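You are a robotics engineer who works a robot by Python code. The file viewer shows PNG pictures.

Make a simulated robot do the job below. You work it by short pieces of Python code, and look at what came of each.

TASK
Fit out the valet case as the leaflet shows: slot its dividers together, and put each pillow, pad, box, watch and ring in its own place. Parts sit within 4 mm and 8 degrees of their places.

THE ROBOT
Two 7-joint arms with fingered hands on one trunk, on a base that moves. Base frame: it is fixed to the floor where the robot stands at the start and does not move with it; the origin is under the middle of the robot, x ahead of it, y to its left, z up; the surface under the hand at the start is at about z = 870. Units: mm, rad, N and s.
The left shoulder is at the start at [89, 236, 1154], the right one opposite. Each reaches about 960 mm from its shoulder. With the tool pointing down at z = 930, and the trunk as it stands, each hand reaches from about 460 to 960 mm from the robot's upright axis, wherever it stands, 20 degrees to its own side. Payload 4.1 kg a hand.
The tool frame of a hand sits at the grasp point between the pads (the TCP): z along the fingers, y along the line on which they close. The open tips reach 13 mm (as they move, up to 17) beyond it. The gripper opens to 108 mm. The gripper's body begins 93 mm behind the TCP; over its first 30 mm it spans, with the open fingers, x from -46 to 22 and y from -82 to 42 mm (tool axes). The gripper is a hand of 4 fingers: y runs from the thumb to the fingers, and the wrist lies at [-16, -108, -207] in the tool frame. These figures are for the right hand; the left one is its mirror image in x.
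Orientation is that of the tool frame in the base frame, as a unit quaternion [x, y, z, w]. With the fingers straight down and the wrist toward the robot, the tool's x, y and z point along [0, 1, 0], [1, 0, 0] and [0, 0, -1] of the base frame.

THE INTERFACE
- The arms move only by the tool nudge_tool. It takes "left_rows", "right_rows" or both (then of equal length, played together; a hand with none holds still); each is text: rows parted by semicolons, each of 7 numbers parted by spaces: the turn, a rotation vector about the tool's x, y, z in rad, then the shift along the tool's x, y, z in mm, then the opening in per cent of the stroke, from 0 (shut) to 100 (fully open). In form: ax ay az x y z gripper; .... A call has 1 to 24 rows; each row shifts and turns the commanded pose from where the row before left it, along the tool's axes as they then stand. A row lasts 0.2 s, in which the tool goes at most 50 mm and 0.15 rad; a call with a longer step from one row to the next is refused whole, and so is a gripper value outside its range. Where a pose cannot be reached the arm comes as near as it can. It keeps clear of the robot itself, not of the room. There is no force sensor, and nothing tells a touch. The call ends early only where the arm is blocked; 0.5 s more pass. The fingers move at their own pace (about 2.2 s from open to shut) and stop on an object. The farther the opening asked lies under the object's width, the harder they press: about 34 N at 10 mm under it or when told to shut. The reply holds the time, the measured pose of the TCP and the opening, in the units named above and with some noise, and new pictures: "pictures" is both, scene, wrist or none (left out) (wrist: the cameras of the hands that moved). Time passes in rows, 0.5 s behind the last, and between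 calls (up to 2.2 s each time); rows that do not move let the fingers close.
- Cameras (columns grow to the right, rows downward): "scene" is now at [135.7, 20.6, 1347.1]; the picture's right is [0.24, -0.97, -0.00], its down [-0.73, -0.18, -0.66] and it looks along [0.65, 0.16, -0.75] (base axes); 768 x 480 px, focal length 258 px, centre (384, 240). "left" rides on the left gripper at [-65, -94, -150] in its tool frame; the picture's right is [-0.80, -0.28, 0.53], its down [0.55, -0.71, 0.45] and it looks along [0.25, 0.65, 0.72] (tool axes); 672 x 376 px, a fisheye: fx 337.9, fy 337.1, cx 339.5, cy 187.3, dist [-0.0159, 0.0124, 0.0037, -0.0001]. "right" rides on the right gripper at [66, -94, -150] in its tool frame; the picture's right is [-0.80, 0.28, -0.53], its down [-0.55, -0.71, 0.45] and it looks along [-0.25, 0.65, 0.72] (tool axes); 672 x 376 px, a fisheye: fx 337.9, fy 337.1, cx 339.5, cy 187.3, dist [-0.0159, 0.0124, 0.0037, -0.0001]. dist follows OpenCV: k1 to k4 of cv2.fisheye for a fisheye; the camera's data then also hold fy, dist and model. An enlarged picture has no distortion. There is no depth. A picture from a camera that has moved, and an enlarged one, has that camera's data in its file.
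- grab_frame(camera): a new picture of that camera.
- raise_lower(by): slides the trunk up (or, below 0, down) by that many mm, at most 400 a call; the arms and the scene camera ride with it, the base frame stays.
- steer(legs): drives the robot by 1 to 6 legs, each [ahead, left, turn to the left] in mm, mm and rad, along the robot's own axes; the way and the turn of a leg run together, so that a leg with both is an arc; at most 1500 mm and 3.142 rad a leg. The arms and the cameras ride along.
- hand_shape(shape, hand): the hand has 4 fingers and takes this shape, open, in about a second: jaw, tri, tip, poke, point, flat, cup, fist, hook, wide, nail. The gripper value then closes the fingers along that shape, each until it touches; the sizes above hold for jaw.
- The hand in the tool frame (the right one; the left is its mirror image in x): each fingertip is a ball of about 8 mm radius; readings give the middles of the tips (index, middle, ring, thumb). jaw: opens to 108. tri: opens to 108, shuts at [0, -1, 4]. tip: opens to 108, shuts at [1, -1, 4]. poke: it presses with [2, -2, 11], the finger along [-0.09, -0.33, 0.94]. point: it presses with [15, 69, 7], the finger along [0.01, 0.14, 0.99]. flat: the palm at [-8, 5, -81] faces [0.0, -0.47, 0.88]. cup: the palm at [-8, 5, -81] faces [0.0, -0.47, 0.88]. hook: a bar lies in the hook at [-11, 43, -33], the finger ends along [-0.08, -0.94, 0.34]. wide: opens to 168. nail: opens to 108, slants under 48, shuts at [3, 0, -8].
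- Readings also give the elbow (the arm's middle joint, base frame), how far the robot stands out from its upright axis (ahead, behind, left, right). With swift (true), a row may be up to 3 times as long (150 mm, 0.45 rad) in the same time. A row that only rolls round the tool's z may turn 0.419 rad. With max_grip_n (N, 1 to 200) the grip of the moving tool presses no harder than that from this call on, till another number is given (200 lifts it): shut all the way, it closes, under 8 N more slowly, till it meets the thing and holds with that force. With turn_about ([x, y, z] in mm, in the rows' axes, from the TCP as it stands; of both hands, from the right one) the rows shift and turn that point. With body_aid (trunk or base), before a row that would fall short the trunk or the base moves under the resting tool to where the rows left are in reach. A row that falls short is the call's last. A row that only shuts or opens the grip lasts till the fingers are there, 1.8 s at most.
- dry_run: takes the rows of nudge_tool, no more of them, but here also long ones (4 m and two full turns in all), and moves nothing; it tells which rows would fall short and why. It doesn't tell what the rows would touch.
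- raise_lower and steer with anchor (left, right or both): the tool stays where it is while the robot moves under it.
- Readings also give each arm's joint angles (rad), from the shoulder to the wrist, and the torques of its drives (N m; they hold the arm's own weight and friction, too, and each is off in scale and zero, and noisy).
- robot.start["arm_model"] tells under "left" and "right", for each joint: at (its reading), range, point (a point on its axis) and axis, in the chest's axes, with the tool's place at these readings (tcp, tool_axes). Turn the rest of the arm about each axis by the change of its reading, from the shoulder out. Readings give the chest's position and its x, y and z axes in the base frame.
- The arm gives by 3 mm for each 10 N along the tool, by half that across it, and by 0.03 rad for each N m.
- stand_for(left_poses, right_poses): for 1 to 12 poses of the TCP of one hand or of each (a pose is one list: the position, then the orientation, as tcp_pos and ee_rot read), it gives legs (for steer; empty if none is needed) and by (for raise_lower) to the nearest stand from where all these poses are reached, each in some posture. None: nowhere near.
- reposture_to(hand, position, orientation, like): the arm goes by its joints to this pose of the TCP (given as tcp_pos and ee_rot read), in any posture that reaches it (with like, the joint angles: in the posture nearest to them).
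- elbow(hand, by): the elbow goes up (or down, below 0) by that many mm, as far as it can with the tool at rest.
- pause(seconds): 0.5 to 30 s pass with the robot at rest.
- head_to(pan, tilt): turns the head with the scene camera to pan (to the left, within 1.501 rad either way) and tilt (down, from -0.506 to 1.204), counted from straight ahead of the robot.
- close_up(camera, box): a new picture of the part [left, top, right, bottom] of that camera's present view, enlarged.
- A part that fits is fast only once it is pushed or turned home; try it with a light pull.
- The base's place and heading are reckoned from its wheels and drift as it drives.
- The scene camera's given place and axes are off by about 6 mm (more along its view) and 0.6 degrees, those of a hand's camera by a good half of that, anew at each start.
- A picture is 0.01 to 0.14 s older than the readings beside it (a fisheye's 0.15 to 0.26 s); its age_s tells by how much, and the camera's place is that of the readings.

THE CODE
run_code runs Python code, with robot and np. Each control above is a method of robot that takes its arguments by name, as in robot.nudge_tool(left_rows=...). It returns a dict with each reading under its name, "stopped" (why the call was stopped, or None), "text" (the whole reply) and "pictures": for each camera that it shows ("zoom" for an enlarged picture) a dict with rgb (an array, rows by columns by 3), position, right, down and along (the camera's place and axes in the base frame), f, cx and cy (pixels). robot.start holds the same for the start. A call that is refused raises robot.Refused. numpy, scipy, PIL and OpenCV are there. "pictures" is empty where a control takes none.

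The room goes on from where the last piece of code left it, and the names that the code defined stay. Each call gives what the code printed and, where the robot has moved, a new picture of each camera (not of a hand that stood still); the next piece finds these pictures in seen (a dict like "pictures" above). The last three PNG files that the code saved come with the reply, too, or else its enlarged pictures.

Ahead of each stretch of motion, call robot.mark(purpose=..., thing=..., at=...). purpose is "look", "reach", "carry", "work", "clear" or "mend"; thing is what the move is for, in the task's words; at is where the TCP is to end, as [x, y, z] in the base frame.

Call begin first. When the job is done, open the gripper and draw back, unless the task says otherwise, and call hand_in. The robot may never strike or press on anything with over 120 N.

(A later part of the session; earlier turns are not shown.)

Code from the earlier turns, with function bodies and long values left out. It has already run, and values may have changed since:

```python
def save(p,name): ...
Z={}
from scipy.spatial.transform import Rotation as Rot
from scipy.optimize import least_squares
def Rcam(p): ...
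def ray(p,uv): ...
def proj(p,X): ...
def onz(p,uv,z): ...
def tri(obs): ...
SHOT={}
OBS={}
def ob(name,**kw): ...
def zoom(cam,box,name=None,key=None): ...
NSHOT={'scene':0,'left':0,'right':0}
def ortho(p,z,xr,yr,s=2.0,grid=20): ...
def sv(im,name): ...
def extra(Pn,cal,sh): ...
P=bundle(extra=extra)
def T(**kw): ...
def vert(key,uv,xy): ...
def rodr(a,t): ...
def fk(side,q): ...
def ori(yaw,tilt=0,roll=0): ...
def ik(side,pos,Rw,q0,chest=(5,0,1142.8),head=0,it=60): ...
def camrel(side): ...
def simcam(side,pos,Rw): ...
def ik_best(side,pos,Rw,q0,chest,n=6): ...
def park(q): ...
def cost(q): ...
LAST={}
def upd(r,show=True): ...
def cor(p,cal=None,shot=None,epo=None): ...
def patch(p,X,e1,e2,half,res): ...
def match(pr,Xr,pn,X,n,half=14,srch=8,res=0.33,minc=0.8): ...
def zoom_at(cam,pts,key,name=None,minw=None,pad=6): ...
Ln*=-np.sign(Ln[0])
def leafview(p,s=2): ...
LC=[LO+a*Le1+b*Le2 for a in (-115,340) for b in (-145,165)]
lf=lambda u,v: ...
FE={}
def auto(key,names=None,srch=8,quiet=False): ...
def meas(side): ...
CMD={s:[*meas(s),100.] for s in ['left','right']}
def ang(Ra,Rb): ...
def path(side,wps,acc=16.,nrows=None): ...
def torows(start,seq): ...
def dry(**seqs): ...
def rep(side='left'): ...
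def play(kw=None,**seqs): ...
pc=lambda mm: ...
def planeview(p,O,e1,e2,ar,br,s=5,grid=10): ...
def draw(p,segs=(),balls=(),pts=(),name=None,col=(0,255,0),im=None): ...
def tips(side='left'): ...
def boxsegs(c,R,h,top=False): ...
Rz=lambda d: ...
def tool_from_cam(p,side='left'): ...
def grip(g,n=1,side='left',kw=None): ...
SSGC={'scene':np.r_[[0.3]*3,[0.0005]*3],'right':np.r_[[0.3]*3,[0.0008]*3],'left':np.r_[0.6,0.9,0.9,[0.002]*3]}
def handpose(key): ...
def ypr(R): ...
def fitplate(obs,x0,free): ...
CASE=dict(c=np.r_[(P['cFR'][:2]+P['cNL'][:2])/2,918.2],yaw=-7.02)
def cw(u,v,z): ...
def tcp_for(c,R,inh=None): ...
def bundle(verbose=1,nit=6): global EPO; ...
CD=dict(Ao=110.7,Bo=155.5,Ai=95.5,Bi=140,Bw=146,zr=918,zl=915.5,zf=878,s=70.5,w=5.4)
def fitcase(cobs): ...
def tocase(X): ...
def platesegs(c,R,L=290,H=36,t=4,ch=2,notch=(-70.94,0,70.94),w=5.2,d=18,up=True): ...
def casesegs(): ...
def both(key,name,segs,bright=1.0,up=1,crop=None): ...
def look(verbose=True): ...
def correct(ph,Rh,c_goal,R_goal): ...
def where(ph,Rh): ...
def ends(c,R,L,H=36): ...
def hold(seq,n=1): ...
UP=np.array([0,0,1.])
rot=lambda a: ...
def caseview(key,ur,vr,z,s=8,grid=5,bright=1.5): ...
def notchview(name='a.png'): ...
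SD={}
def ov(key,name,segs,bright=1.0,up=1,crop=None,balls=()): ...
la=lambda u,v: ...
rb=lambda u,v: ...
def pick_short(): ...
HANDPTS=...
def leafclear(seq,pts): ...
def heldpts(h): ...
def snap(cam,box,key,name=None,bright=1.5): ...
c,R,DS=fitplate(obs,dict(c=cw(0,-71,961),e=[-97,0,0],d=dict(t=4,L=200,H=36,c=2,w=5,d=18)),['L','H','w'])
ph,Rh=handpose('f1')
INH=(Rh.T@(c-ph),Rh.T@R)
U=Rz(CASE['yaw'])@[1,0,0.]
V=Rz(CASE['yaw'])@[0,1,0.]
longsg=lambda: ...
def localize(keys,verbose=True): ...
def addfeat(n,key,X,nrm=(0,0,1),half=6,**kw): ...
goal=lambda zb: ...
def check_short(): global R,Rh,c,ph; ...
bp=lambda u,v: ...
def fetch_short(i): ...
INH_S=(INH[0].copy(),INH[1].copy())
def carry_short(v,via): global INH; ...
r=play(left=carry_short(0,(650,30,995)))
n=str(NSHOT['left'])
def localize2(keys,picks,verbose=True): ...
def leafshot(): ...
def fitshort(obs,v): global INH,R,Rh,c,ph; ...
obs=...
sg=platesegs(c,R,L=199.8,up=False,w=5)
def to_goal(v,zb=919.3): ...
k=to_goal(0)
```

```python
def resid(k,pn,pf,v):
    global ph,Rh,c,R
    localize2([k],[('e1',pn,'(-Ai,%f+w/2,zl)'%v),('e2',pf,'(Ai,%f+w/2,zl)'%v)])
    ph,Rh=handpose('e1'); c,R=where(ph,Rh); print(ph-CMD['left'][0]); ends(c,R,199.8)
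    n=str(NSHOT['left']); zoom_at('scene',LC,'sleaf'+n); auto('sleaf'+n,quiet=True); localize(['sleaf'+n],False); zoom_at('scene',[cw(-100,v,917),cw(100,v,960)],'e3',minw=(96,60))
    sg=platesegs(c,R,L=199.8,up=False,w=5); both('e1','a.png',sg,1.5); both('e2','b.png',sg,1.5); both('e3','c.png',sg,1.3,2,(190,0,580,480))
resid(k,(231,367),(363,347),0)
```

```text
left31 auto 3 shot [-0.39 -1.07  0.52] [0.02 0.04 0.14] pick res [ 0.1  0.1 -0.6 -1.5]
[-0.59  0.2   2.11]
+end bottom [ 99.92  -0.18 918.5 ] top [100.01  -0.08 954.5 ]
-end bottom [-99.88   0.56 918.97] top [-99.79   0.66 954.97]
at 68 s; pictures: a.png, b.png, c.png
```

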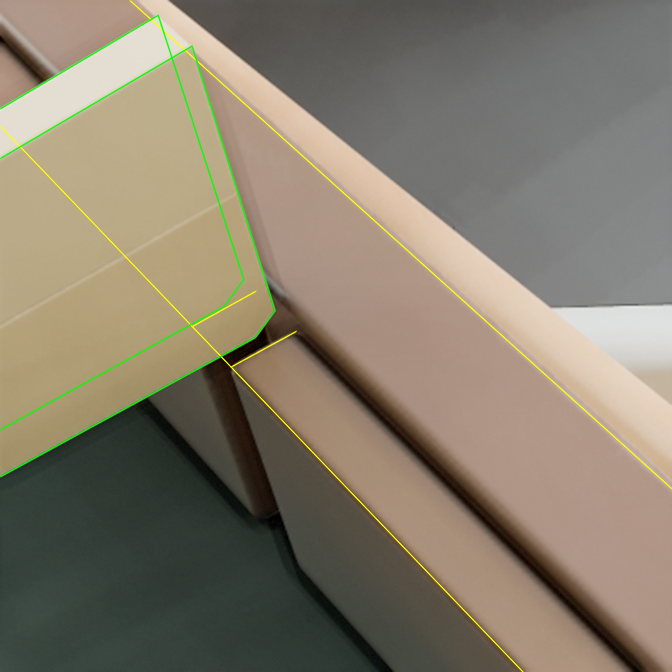

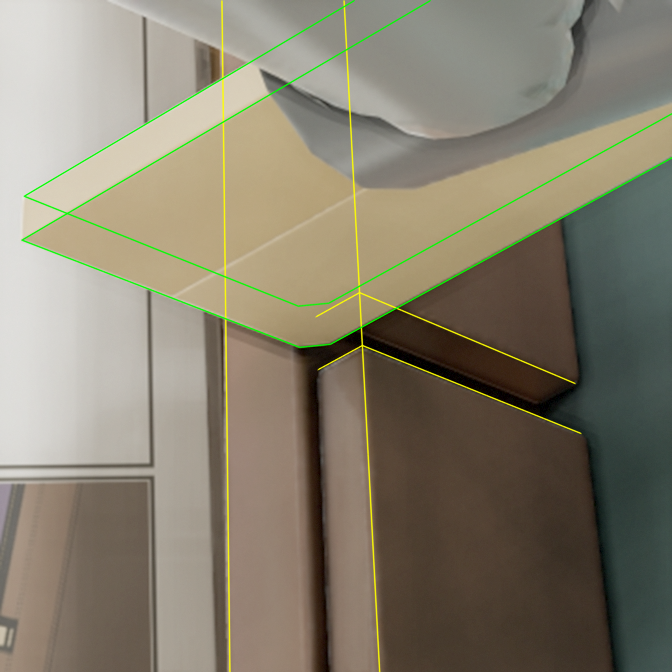

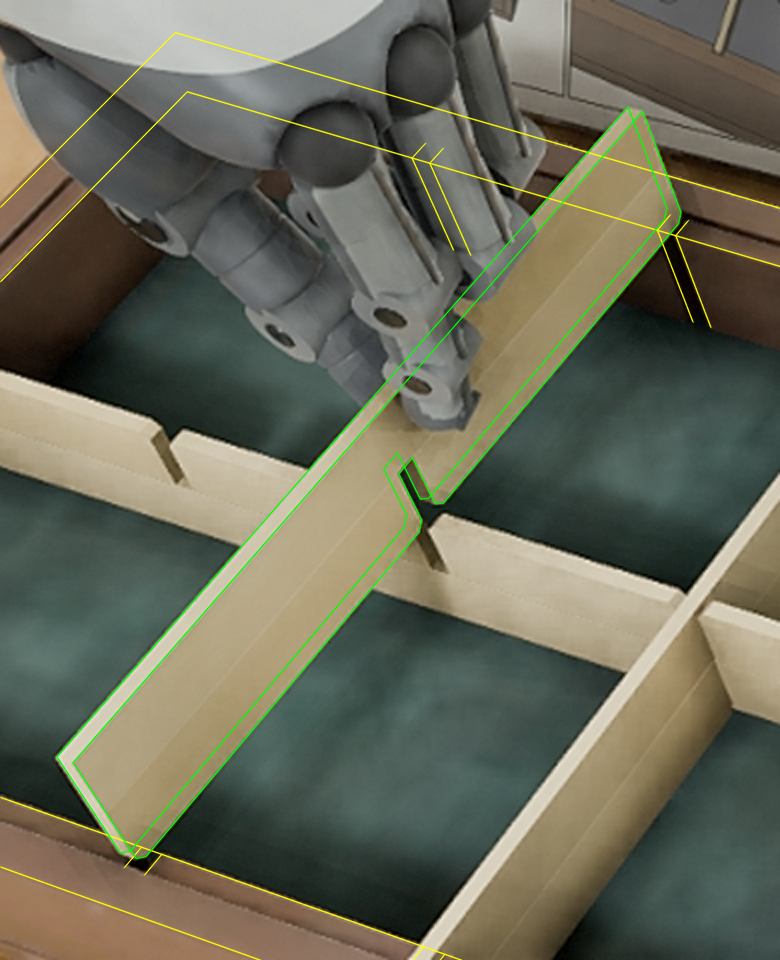

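```python
def enter(dv=0,du=0,dyaw=0):
    p0,R0,_=CMD['left']; b=p0+U*du+V*dv; R1=Rz(dyaw)@R0
    play(left=hold([(b-UP*0.3,R1,0),(b-UP*2,R1,0),(b-UP*4.5,R1,0),(b-UP*8,R1,0)]))
    ph,Rh=look(False) if False else handpose(zoom('left',[495,150,565,220],None,'e1') and 'e1'); zoom('left',[245,285,315,355],None,'e2')
    c,R=where(ph,Rh); sg=platesegs(c,R,L=199.8,up=False,w=5); ov('e1','a.png',sg,1.5); ov('e2','b.png',sg,1.5)
enter(0,0,0.18)
```

```text
t 69.7 rows 5
left meas [592.6 339.5 945.5] -cmd [-2.01  0.57  1.57] rot err deg [0.11 0.17 0.22] w 0.0 chest z 1363.1 elbow [308.8, 384.9, 1267.4]
at 70 s; pictures: scene, left, a.png, b.png
```

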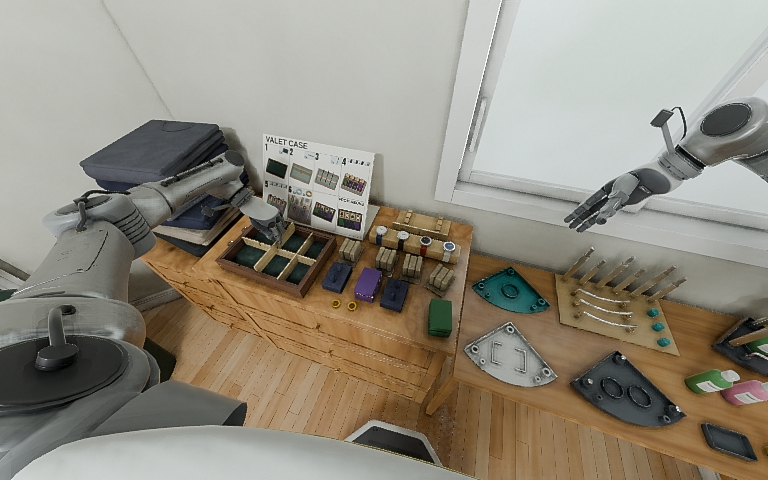

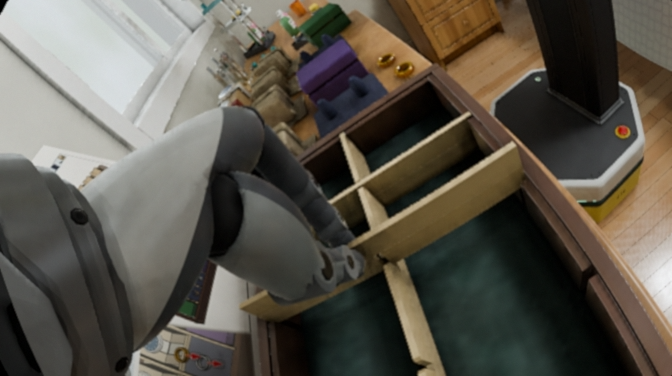

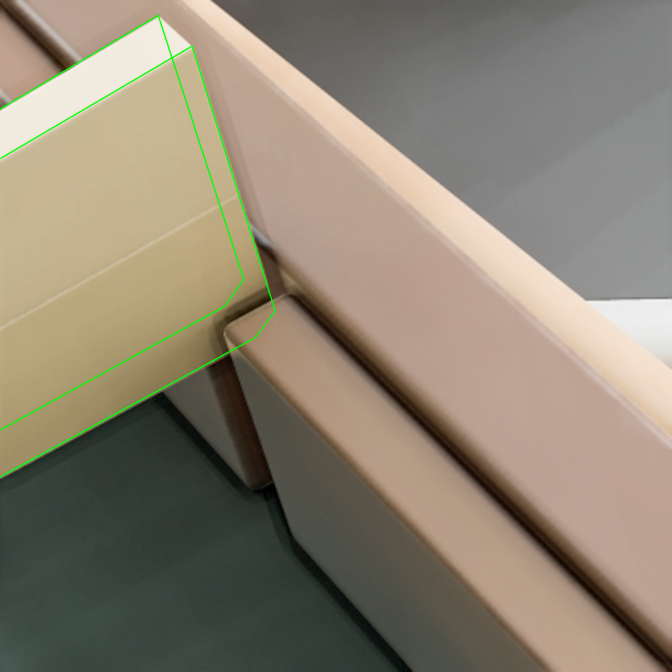

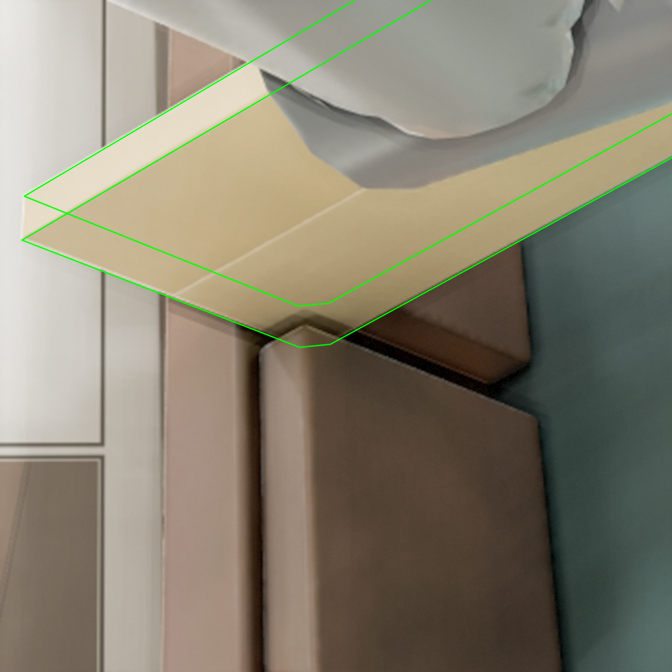

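```python
def seat(d):
    p0,R0,_=CMD['left']
    play(left=hold(path('left',[dict(p=p0-UP*15,v=4.5,r=0),dict(p=p0-UP*d,v=6)])))
    zoom('left',[495,130,575,220],None,'e1'); zoom('left',[235,275,315,355],None,'e2'); ph,Rh=handpose('e1')
    c,R=where(ph,Rh); sg=platesegs(c,R,L=199.8,up=False,w=5); sv(np.hstack([ov('e1',None,sg,1.5),ov('e2',None,sg,1.5)])[::2,::2],'a.png')
    snap('scene',[225,205,333,283],'f4','b.png')
seat(28.0)
zoom('right',[110,30,235,110],None,'e2'); k='rw'+str(NSHOT['right']); zoom('right',[90,80,230,170],None,k); auto(k); localize([k])
ov('e2','c.png',platesegs(SD[1]['c'],SD[1]['R'],L=200,up=False),1.2,2,(100,300,620,520));
```

```text
t 71.6 rows 7
left meas [592.7 340.  917.6] -cmd [-1.91  1.07  1.67] rot err deg [0.11 0.17 0.22] w 0.0 chest z 1363.2 elbow [316.0, 373.9, 1248.9]
rw33 matched 4
right33 n 4 shot [-0.03 -0.19 -0.09] [-0.05  0.02 -0.01] px med/max 0.11 0.2
at 72 s; pictures: scene, left, a.png, b.png, c.png
```

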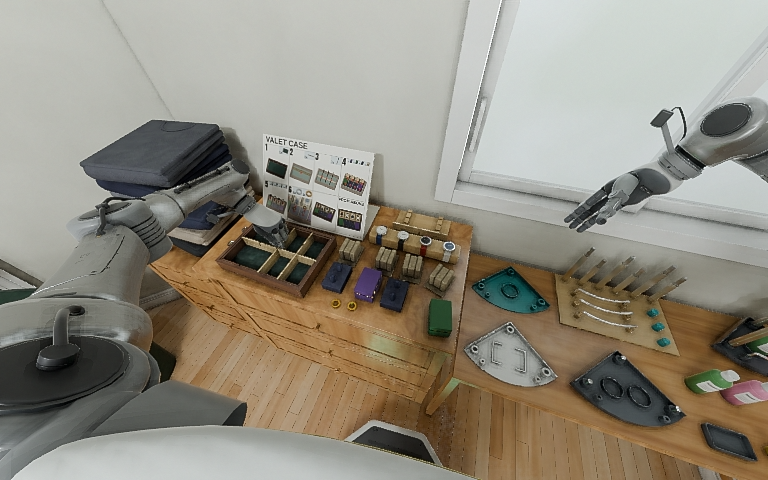

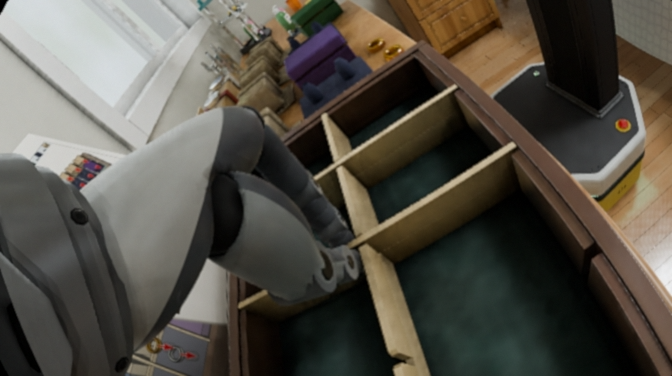

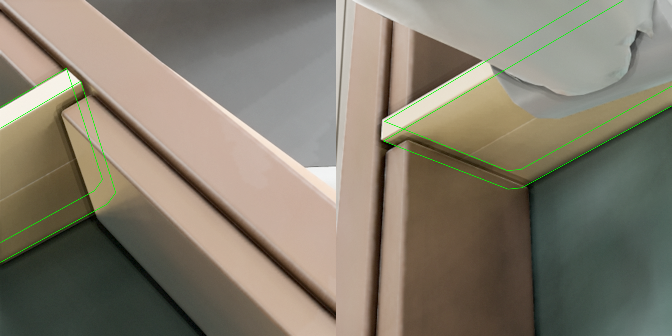

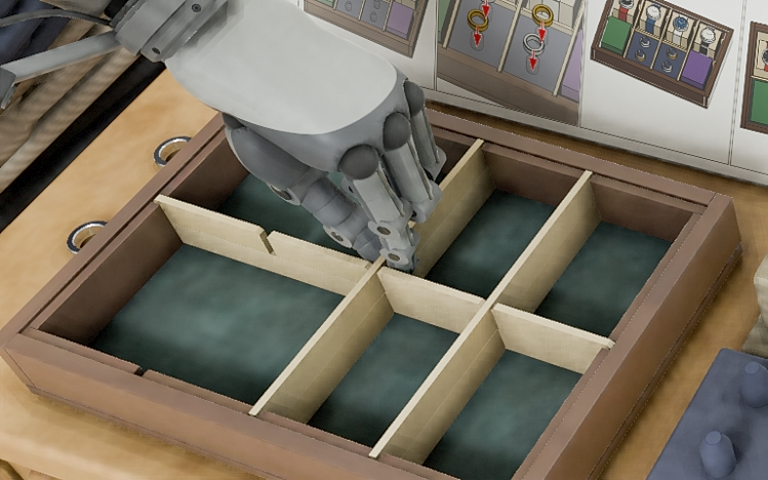

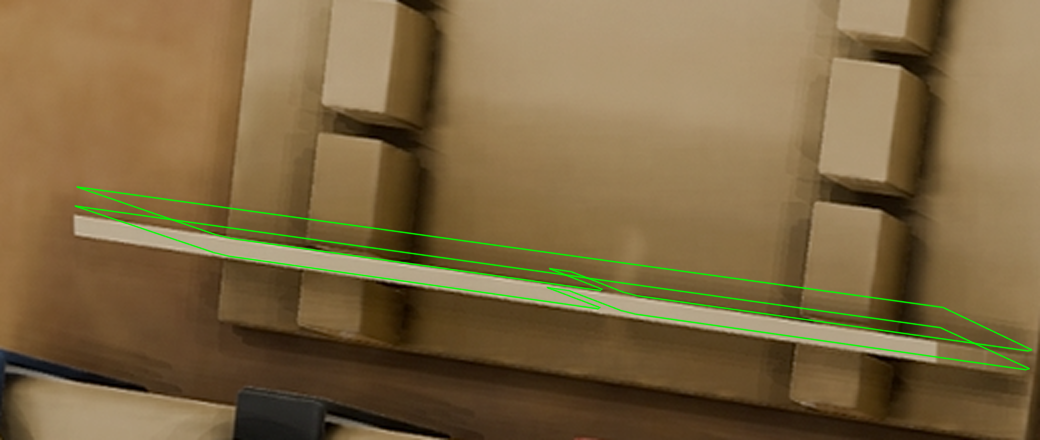

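```python
q=cor(Z['e2']); a,b=[onz(q,(100+u/2,300+v/2),911.8) for u,v in[(75,225),(937,352)]]; print(a,b,(a+b)/2)
SD[1]['c']=(a+b)/2+[3.5,-0.3,0]; SD[1]['R']=Rz(-4.9)
def fetch_short(i,op):
    robot.mark(purpose='clear',thing='short divider',at=(CMD['left'][0]+UP*40).tolist())
    grip(pc(op),1)
    RL=ori(-5.0,8); p0,R0,_=CMD['left']
    g=SD[i]['c']+SD[i]['R']@[0,15,0]+[-1.3,0,0]; g[2]=911.0
    robot.mark(purpose='reach',thing='short divider',at=g.tolist())
    Rm=R0@Rot.from_rotvec(Rot.from_matrix(R0.T@RL).as_rotvec()*0.55).as_matrix()
    s=path('left',[dict(p=p0+UP*55,v=25,r=35),dict(p=(680,40,985),R=Rm,r=90),dict(p=g+UP*50,R=RL,r=25),dict(p=g+UP*20,v=16,r=0),dict(p=g,v=8)])
    print(len(s),leafclear(s,HANDPTS)); play(left=s)
    r=grip(0,1,kw=dict(max_grip_n=20)); print(r['left_fingertips'])
fetch_short(1,15)
```

```text
[793.14   1.15 911.8 ] [ 775.67 -197.71  911.8 ] [784.41 -98.28 911.8 ]
t 73.1 rows 1
left meas [592.9 339.4 916.1] -cmd [-1.71  0.47  0.17] rot err deg [0.11 0.17 0.22] w 12.7 chest z 1363.1 elbow [318.3, 374.3, 1249.2]
20 37.159704301355085
t 78.3 rows 20
left meas [786.  -83.5 911.5] -cmd [-1.89  0.13  0.5 ] rot err deg [ 0.04  0.21 -0.03] w 12.5 chest z 1359.8 elbow [388.6, 164.8, 1138.4]
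t 79.8 rows 1
left meas [785.8 -83.1 911.5] -cmd [-2.09  0.53  0.5 ] rot err deg [0.19 0.2  0.14] w 0.0 chest z 1359.8 elbow [389.8, 165.4, 1140.7]
[[-2.0, 4.1, 4.8], [8.7, -3.5, -58.4], [27.2, -7.4, -65.9], [-1.5, -8.1, 2.5]]
at 80 s; pictures: scene, left
```

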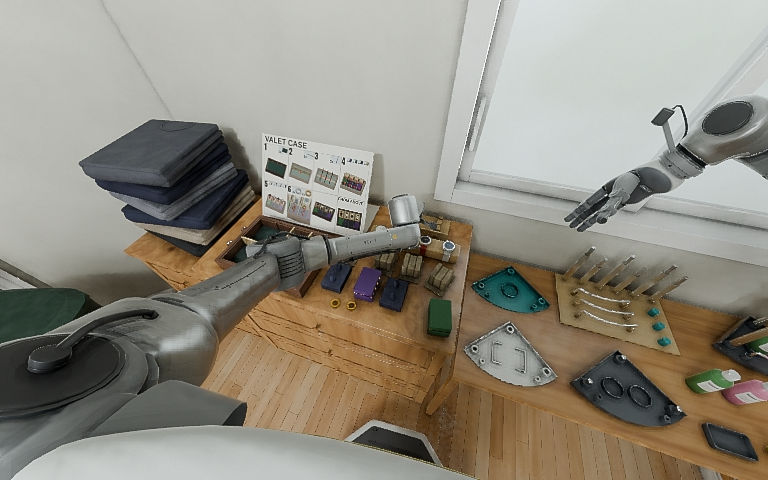

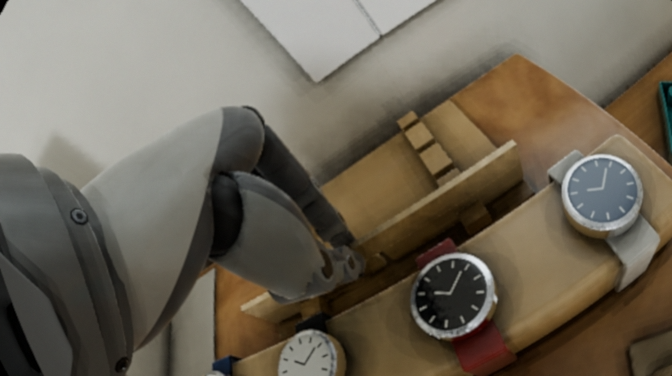

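```python
snap('scene',[70,105,270,260],'pile2','a.png',1.3); sv((255*(Z['pile']['rgb']/255.)**(1/1.3)).astype(np.uint8),'b.png')
q=np.array(LAST['left_joint angles'])
```

```text
at 80 s; pictures: a.png, b.png
```

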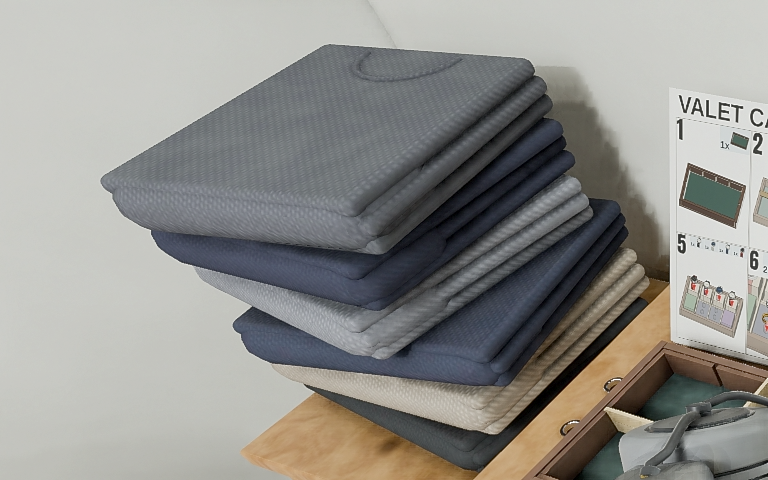

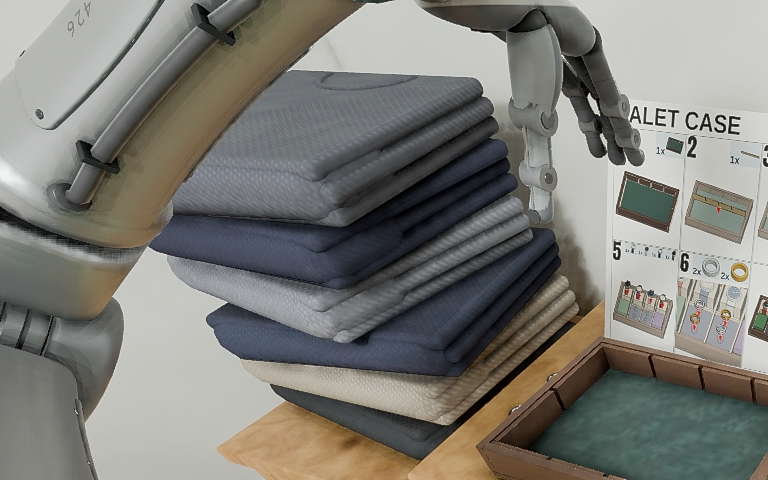

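```python
for nm,a,b in [('top near',(356,212),(319,177)),('top far',(533,66),(481,86)),('grey2 near',(383,251),(342,223)),('navy near',(381,305),(340,286)),('lgrey near',(384,356),(345,339)),('lgrey far',(592,212),(532,235)),('blue near',(490,358),(454,361)),('blue far',(620,208),(556,238)),('beige near',(494,431),(447,424))]:
    print(nm,T(pile2=a,pile=b))
pt,Rt=tcp_for(cw(0,CD['s'],919),Rz(CASE['yaw']-90),INH_S)
ch=np.array(LAST['chest position']); qq,e,m,el=ik('left',pt,Rt,[0.8,1.2,-0.9,1.1,2.2,-1.3,-1.6],ch); x,Rw,pts,axs=fk('left',qq); print(qq,m.min()); print(pts+ch)
```

```text
top near (array([ 619.89,  668.96, 1127.3 ]), [0.2, 0.2])
top far (array([ 915.84,  693.11, 1131.64]), [0.7, 0.7])
grey2 near (array([ 617.78,  671.66, 1082.82]), [1.1, 1.1])
navy near (array([ 606.25,  716.25, 1013.23]), [1.3, 1.3])
lgrey near (array([581.24, 729.31, 958.41]), [0.4, 0.4])
lgrey far (array([875.83, 671.01, 956.86]), [0.1, 0.1])
blue near (array([669.1 , 705.38, 874.14]), [7.0, 7.0])
blue far (array([923.22, 670.96, 931.56]), [0.6, 0.6])
beige near (array([603.48, 692.21, 815.62]), [0.8, 0.8])
[ 0.8   0.86 -0.33  0.5   1.6  -1.8  -2.01] 0.2047534610826942
[[  79.8    13.   1360.5 ]
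 [  95.44   84.6  1366.98]
 [ 165.71  162.73 1320.58]
 [ 354.24  331.54 1226.75]
 [ 438.18  394.98 1193.7 ]
 [ 617.37  527.36 1123.  ]
 [ 613.73  489.54 1083.22]]
at 80 s; pictures: none, as the robot has not moved
```

```python
INH_S=(np.array([-15.3,-1.0,-0.7]),INH_S[1]@Rz(0.5))
s=carry_short(CD['s'],(640,40,995)); dry(left=s)
r=play(left=s); print(r['left_fingertips'],r['left_joint angles'])
snap('left',[480,125,575,230],'f1','a.png'); snap('left',[230,275,325,370],'f2','b.png')
snap('scene',[213,200,321,278],'f4','c.png')
n=str(NSHOT['left']); zoom_at('scene',LC,'sleaf'+n); auto('sleaf'+n); localize(['sleaf'+n]); k=leafshot()
```

```text
22 30.61562557961677
left hand would fall short: row 21 (row 21: the arm is stretched; short by 7.0 mm and 0.0 rad; the last pose is in reach with the trunk moved by -50.0 mm; with body_aid the robot looks for a place from which the rows are in reach)
left fingertips at the last pose, as now bent (base frame): [[600.0, 403.0, 954.0], [613.0, 419.0, 1014.0], [631.0, 423.0, 1021.0], [602.0, 416.0, 953.0]]
t 84.7 rows 23
left meas [605.1 409.8 972.8] -cmd [ 1.48  1.62 16.65] rot err deg [ 0.13 -0.26  0.56] w 0.0 chest z 1363.2 elbow [372.8, 334.1, 1274.7]
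[[-2.0, 4.1, 4.8], [9.2, -1.5, -64.4], [27.6, -4.1, -71.4], [-1.5, -8.1, 2.5]] [0.965, 0.922, -0.733, 0.379, 1.941, -1.777, -2.058]
sleaf37 matched 46
scene37 n 46 shot [ 0.02  0.01 -0.02] [ 0. -0. -0.] px med/max 0.04 1.6
lleaf37 matched 1
at 85 s; pictures: scene, left, a.png, b.png, c.png
```

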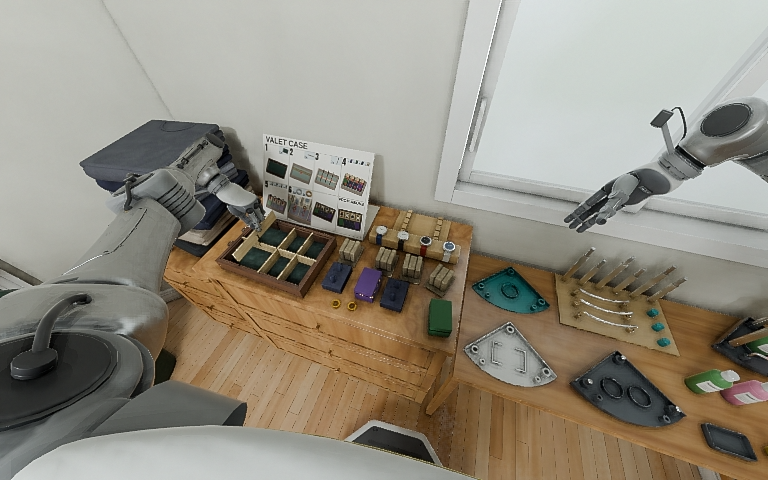

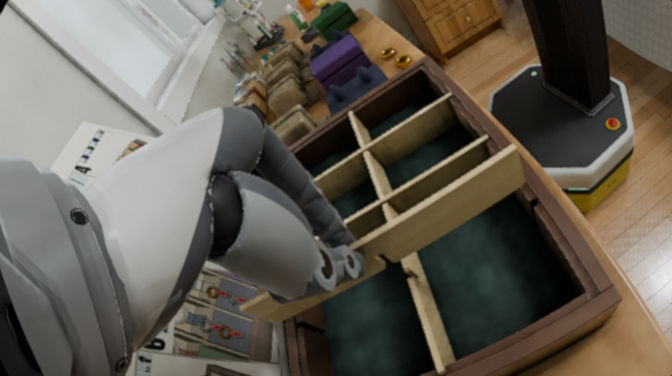

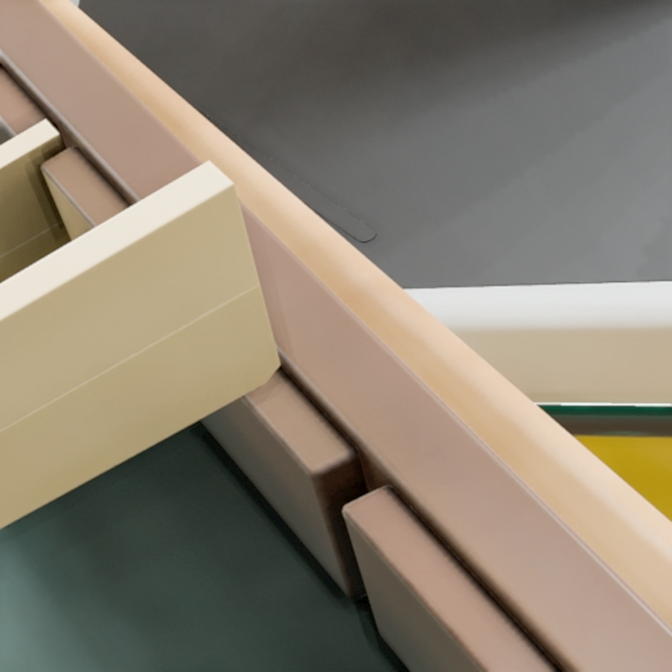

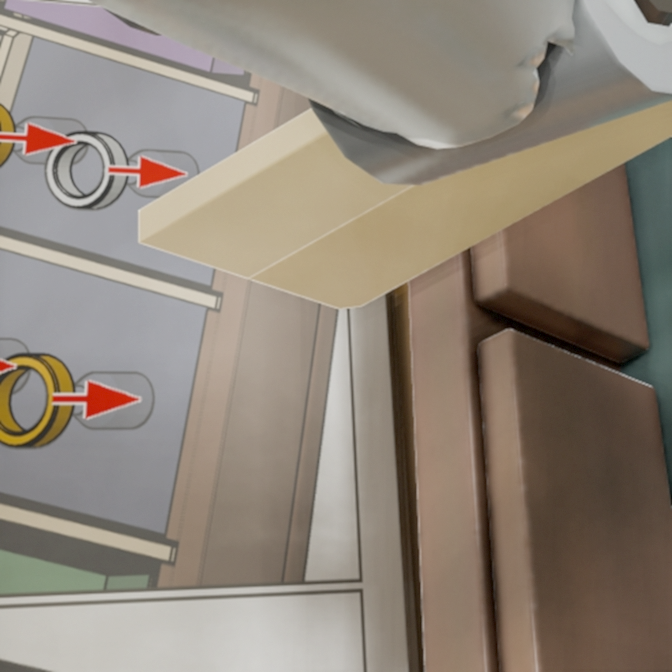

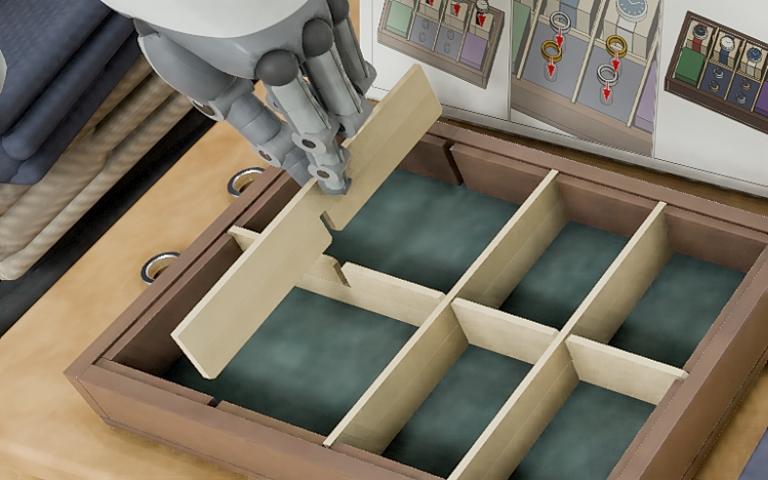

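```python
print(r['text'][-600:])
pt,Rt=tcp_for(cw(0,CD['s'],919),Rz(CASE['yaw']-90),INH_S)
for dz in (-60,-90,-120):
    qq,e,m,el=ik('left',pt,Rt,[0.8,1.2,-0.9,1.1,2.2,-1.3,-1.6],np.array(LAST['chest position'])+[0,0,dz]); print(dz,qq,round(e,1),m.min().round(2))
robot.mark(purpose='carry',thing='short divider',at=pt.tolist())
r=upd(robot.raise_lower(by=-100,anchor='left')); print(r['text'])
```

```text
[[8.8, 60.9, 3.5], [-10.3, 62.1, 4.5], [-28.1, 61.8, 0.3], [-7.4, -60.7, 2.1]]
right_joint angles: [1.009, 1.129, -0.798, 1.213, -1.339, 1.583, -2.37]
right_joint torques: [22.99, 13.12, 7.78, -0.54, 1.73, -0.03, 0.12]
right_elbow: [343.6, -677.1, 1326.4]
left joints allow a turn about the tool's z of: [0.0, -1.222]
trunk travel left (down, up): [-867.0, 73.0]
robot x, y, heading: [9.5, -147.0, 0.001]
stands out: [708.0, 289.0, 746.0, 603.0]
chest position: [14.0, -148.9, 1363.2]
chest axes: [[1.0, 0.0034, -0.0044], [-0.0034, 1.0, -0.0006], [0.0044, 0.0006, 1.0]]
head pan, tilt: [0.237, 0.84]
-60 [ 0.93  0.87 -0.4   0.36  1.62 -1.85 -2.05] 1.3 0.16
-90 [ 0.9   1.   -0.65  0.58  1.94 -1.8  -1.92] 0.0 0.21
-120 [ 0.9   1.07 -0.69  0.7   2.02 -1.79 -1.85] 0.0 0.22
t 86.9 stopped None L [603.5, 408.0, 974.7] [0.997, -0.033, -0.007, 0.062] w 0.0
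t: 86.9
left_tcp_pos: [603.5, 408.0, 974.7]
left_ee_rot: [0.997, -0.033, -0.007, 0.062]
left_grip_width: 0.0
left_shape: tip
left_fingertips: [[-2.0, 4.1, 4.8], [9.2, -1.5, -64.4], [27.6, -4.1, -71.4], [-1.5, -8.1, 2.5]]
left_joint angles: [0.911, 1.166, -0.709, 0.846, 2.101, -1.77, -1.747]
left_joint torques: [20.56, 16.03, 4.96, 0.6, 0.19, -0.15, 0.03]
left_elbow: [315.1, 398.7, 1218.3]
right_tcp_pos: [629.6, -447.6, 1082.2]
right_ee_rot: [0.742, 0.501, -0.068, -0.441]
right_grip_width: 107.7
right_shape: jaw
right_fingertips: [[8.8, 60.9, 3.5], [-10.3, 62.1, 4.5], [-28.1, 61.8, 0.3], [-7.4, -60.7, 2.1]]
right_joint angles: [1.007, 1.124, -0.785, 1.211, -1.346, 1.592, -2.368]
right_joint torques: [22.33, 12.04, 8.64, -0.64, 1.62, -0.1, 0.03]
right_elbow: [345.4, -674.4, 1227.2]
trunk travel left (down, up): [-767.0, 173.0]
robot x, y, heading: [9.5, -147.0, 0.001]
stands out: [708.0, 289.0, 739.0, 603.0]
chest position: [13.1, -149.2, 1261.5]
chest axes: [[1.0, 0.0034, -0.0043], [-0.0034, 1.0, -0.0006], [0.0043, 0.0006, 1.0]]
head pan, tilt: [0.237, 0.84]
at 87 s; pictures: scene, right
```

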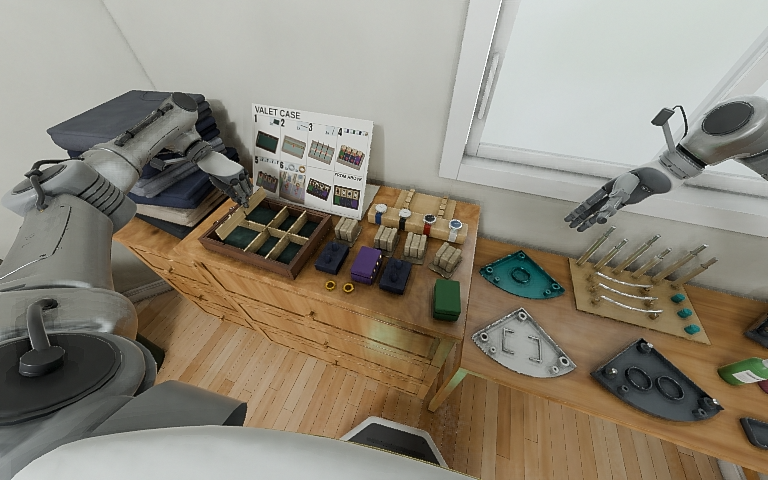

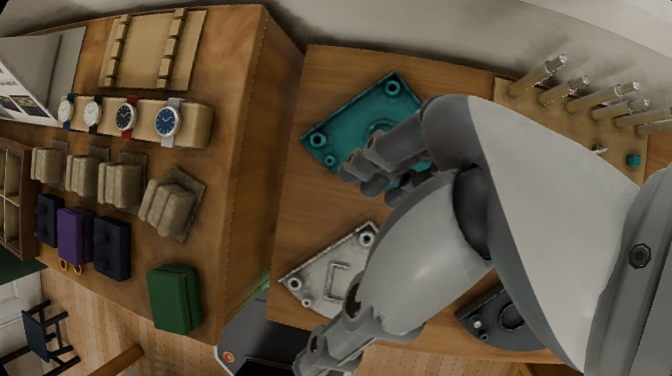

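```python
pm,Rm=meas('left'); CMD['left']=[pm-[-1.2,0.3,1.2],Rm,0.]
CMD['right'][0]=meas('right')[0]
snap('left',[480,125,575,230],'f1','a.png'); snap('left',[230,275,325,370],'f2','b.png')
zoom_at('scene',[cw(-110,70,917),cw(100,70,980),cw(0,-20,917)],'f4',minw=(108,70)); sv((255*(Z['f4']['rgb']/255.)**(1/1.5)).astype(np.uint8),'c.png')
n=str(NSHOT['left']); zoom_at('scene',LC,'sleaf'+n); auto('sleaf'+n); localize(['sleaf'+n])
for i,(u,v) in enumerate([(375,520),(385,480),(455,495),(450,530),(400,560),(330,520),(480,440),(410,440)]):
    nn='lh%d'%i; FE[nn]=dict(ref='sleaf2',n=Ln,half=9); OBS[nn]={'sleaf2':proj(cor(Z['sleaf2']),lf(u,v))}
    Lq=np.array([P[k] for k in P if k.startswith('lf')]); c_=Lq.mean(0); n_=np.linalg.svd(Lq-c_)[2][2]
    X=lf(u,v); OBS[nn]['sleaf2']=proj(cor(Z['sleaf2']),X); o,d=ray(cor(Z['sleaf2']),OBS[nn]['sleaf2']); P[nn]=o+d*((c_-o)@n_)/(d@n_)
def leafshot():
    k='lleaf%d'%NSHOT['left']; zoom('left',[140,255,280,376],None,k); auto(k,[n for n in FE if n[:2] in('lf','lg','lh')],srch=4); return k
k=leafshot()
```

```text
sleaf38 matched 46
scene38 n 46 shot [-0.1  -0.02  0.07] [0. 0. 0.] px med/max 0.04 1.9
lleaf38 matched 8
at 87 s; pictures: a.png, b.png, c.png
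```

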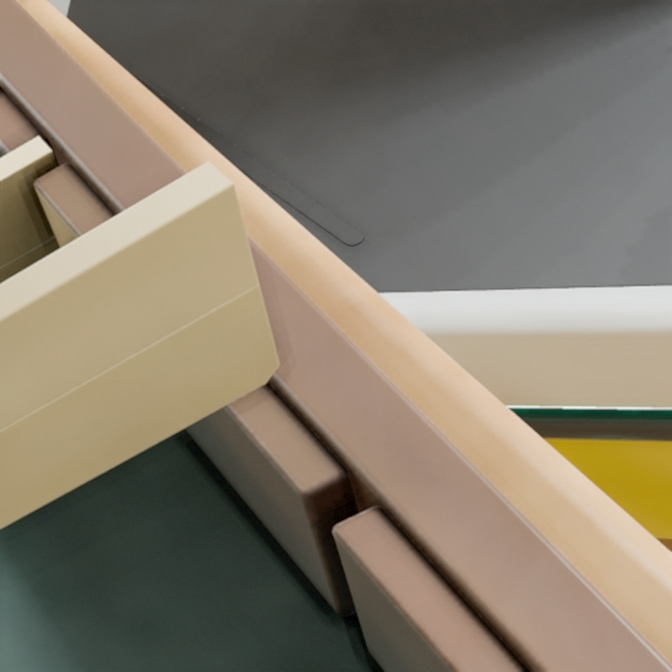

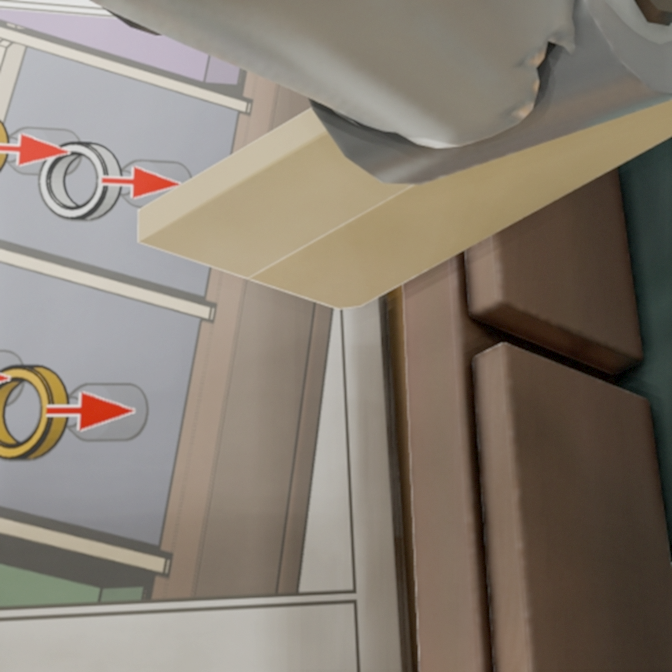

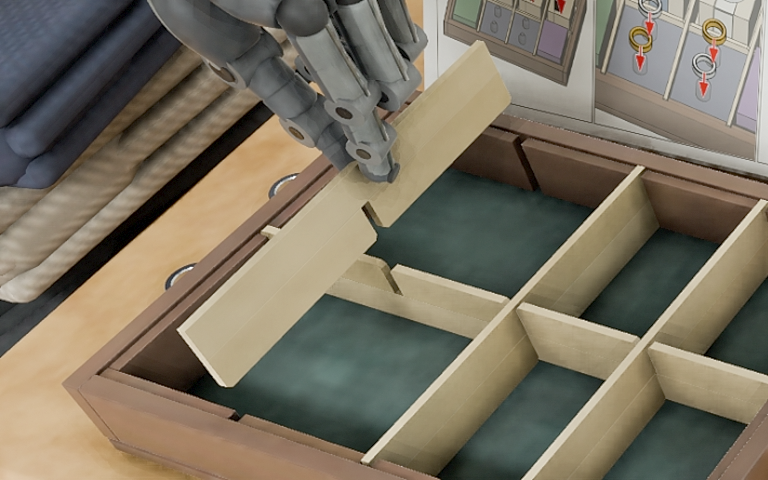

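```python
localize2([k],[('f1',(332,528),'(-Ai,s+w/2,zl)'),('f2',(505,341),'(Ai,s+w/2,zl)'),('f1',(33,181),'(-Ai,w/2,zl)')])
obs=[('f1',(233,183),'(-t/2,-L/2,0)'),('f1',(209,161),'(t/2,-L/2,0)'),('f1',(259,284),'(-t/2,-L/2,-d)'),('f1',(280,365),'(-t/2,-L/2,-H+c)'),('f1',(266,384),'(-t/2,-L/2+c,-H)'),
('f2',(138,242),'(-t/2,L/2,0)'),('f2',(139,210),'(t/2,L/2,0)'),('f2',(250,278),'(-t/2,L/2,-d)'),('f2',(340,308),'(-t/2,L/2,-H+c)'),('f2',(364,306),'(-t/2,L/2-c,-H)'),
('f4',(178,329),'(-t/2,-L/2,0)'),('f4',(186,332),'(t/2,-L/2,0)'),('f4',(484,42),'(t/2,L/2,0)'),('f4',(232,387),'(t/2,-L/2+c,-H)')]
fitshort(obs,CD['s'])
both('f4','c.png',platesegs(c,R,L=199.8,up=False,w=5),1.3,2,(150,20,560,440))
pc_,Rc_=correct(ph,Rh,cw(0,CD['s'],920.3+36),Rz(CASE['yaw']-90)); print(pc_-CMD['left'][0])
s=hold(path('left',[dict(p=pc_+UP*5,R=Rc_,v=8,r=3),dict(p=pc_,v=3)])); dry(left=s+[(pc_-UP*20,Rc_,0),(pc_-UP*38,Rc_,0)])
```

```text
left38 auto 8 shot [-0.88 -1.55  0.62] [0.39 0.   0.05] pick res [-0.5 -1.1 -1.9 -3.8  2.4  0.7]
res [ 0.7  0.5 -0.4 -0.7  0.7  1.3 -0.  -0.4 -0.6 -0.8  1.  -0.4  0.2 -1.2  0.5  0.9  0.1  0.9 -1.4 -0.1  0.3 -0.5  0.1 -1.5 -0.2 -1.1  2.  -1.3]
[-94.67  -1.99   0.35]
+end bottom [101.89  71.33 940.06] top [101.63  72.57 976.03]
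-end bottom [-97.75  63.45 938.85] top [-98.01  64.69 974.83]
[-0.33 -0.77  2.84] [-14.72  -1.08   0.96]
[ -1.64   1.54 -19.24]
every row is in reach
left fingertips at the last pose, as now bent (base frame): [[599.0, 402.0, 913.0], [612.0, 414.0, 980.0], [630.0, 415.0, 987.0], [601.0, 415.0, 913.0]]
at 87 s; pictures: scene, c.png
```

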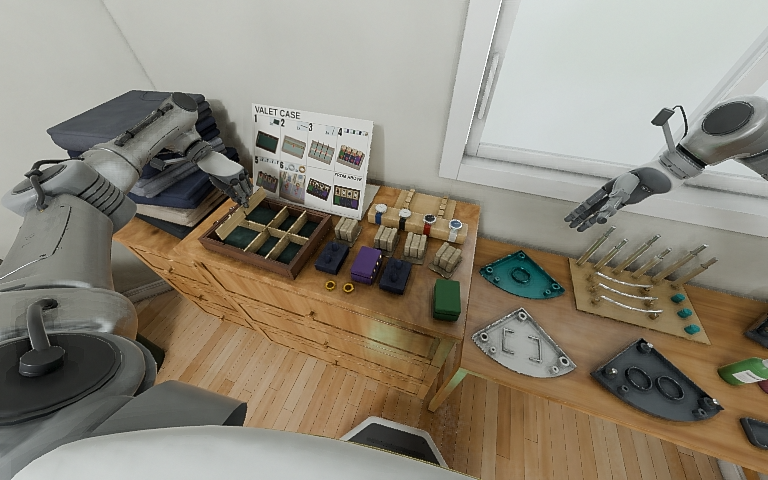

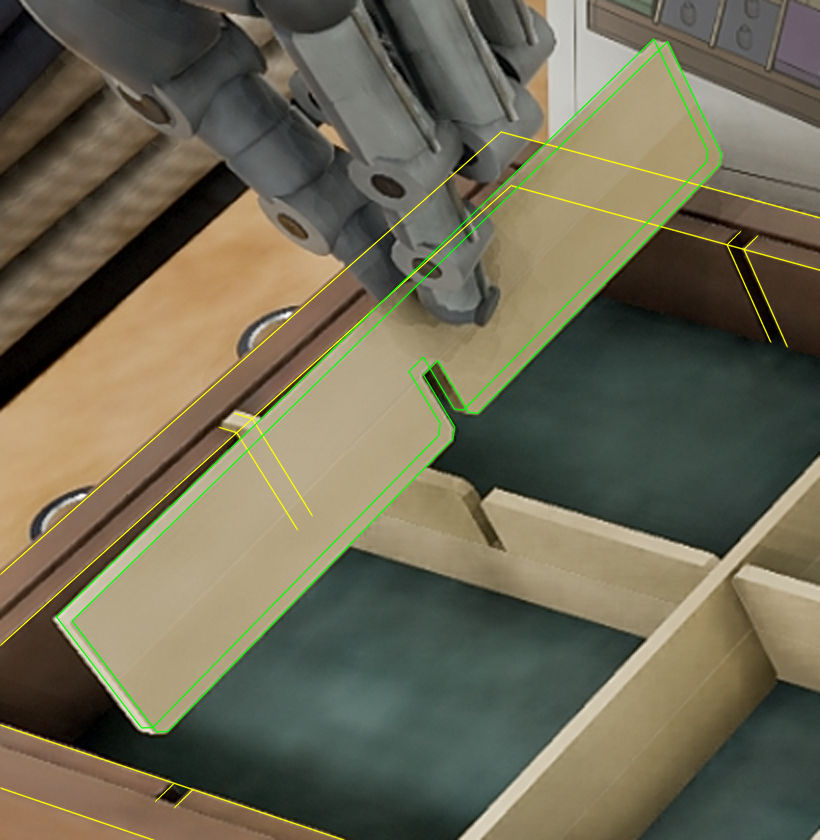

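```python
play(left=s)
k=leafshot(); snap('left',[495,150,565,220],'e1','a.png'); snap('left',[245,285,315,355],'e2','b.png');
```

```text
t 89.2 rows 5
left meas [601.5 408.3 955.4] -cmd [-1.56 -0.94  1.14] rot err deg [-0.18  0.12  0.05] w 0.0 chest z 1261.5 elbow [317.9, 391.0, 1209.2]
lleaf39 matched 5
at 89 s; pictures: scene, left, a.png, b.png
```

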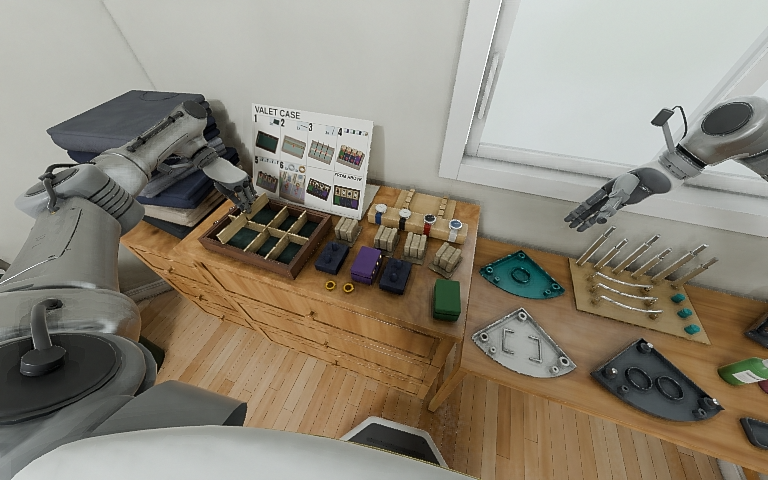

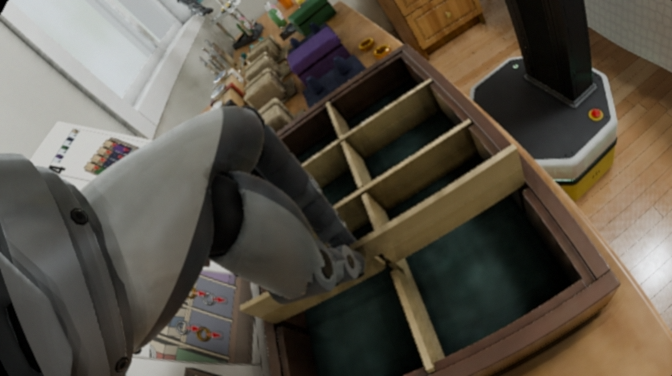

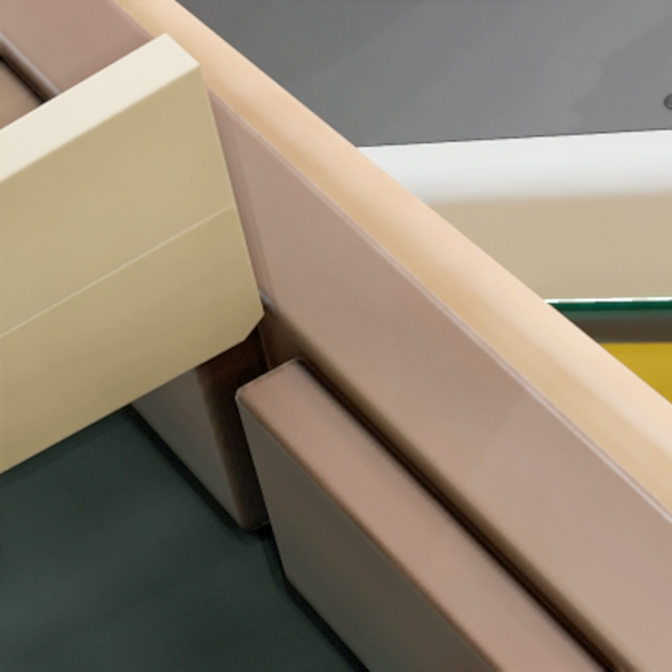

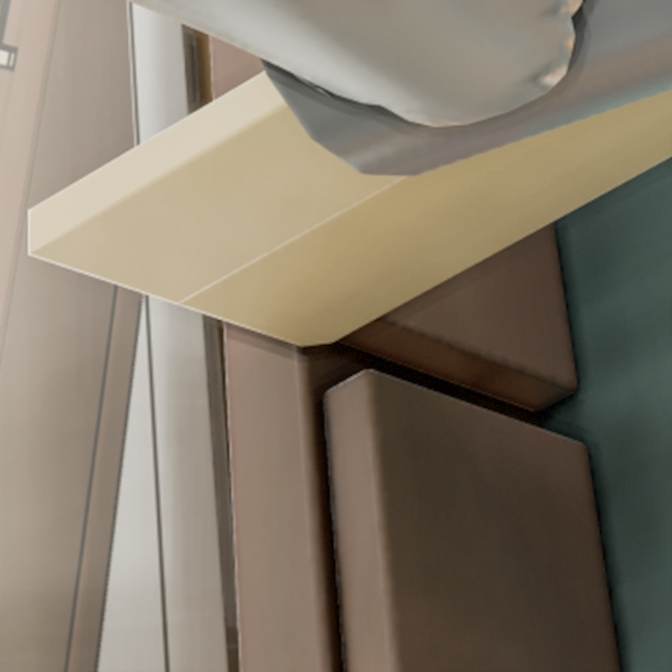

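```python
resid(k,(235,392),(370,367),CD['s'])
```

```text
left39 auto 5 shot [-0.38 -0.54  0.61] [ 0.2  -0.08  0.27] pick res [ 0.3 -0.  -1.2 -6. ]
[-0.41 -2.33  1.89]
+end bottom [ 99.78  68.69 918.8 ] top [100.01  68.89 954.8 ]
-end bottom [-100.02   68.98  920.07] top [-99.79  69.18 956.07]
at 89 s; pictures: a.png, b.png, c.png
```

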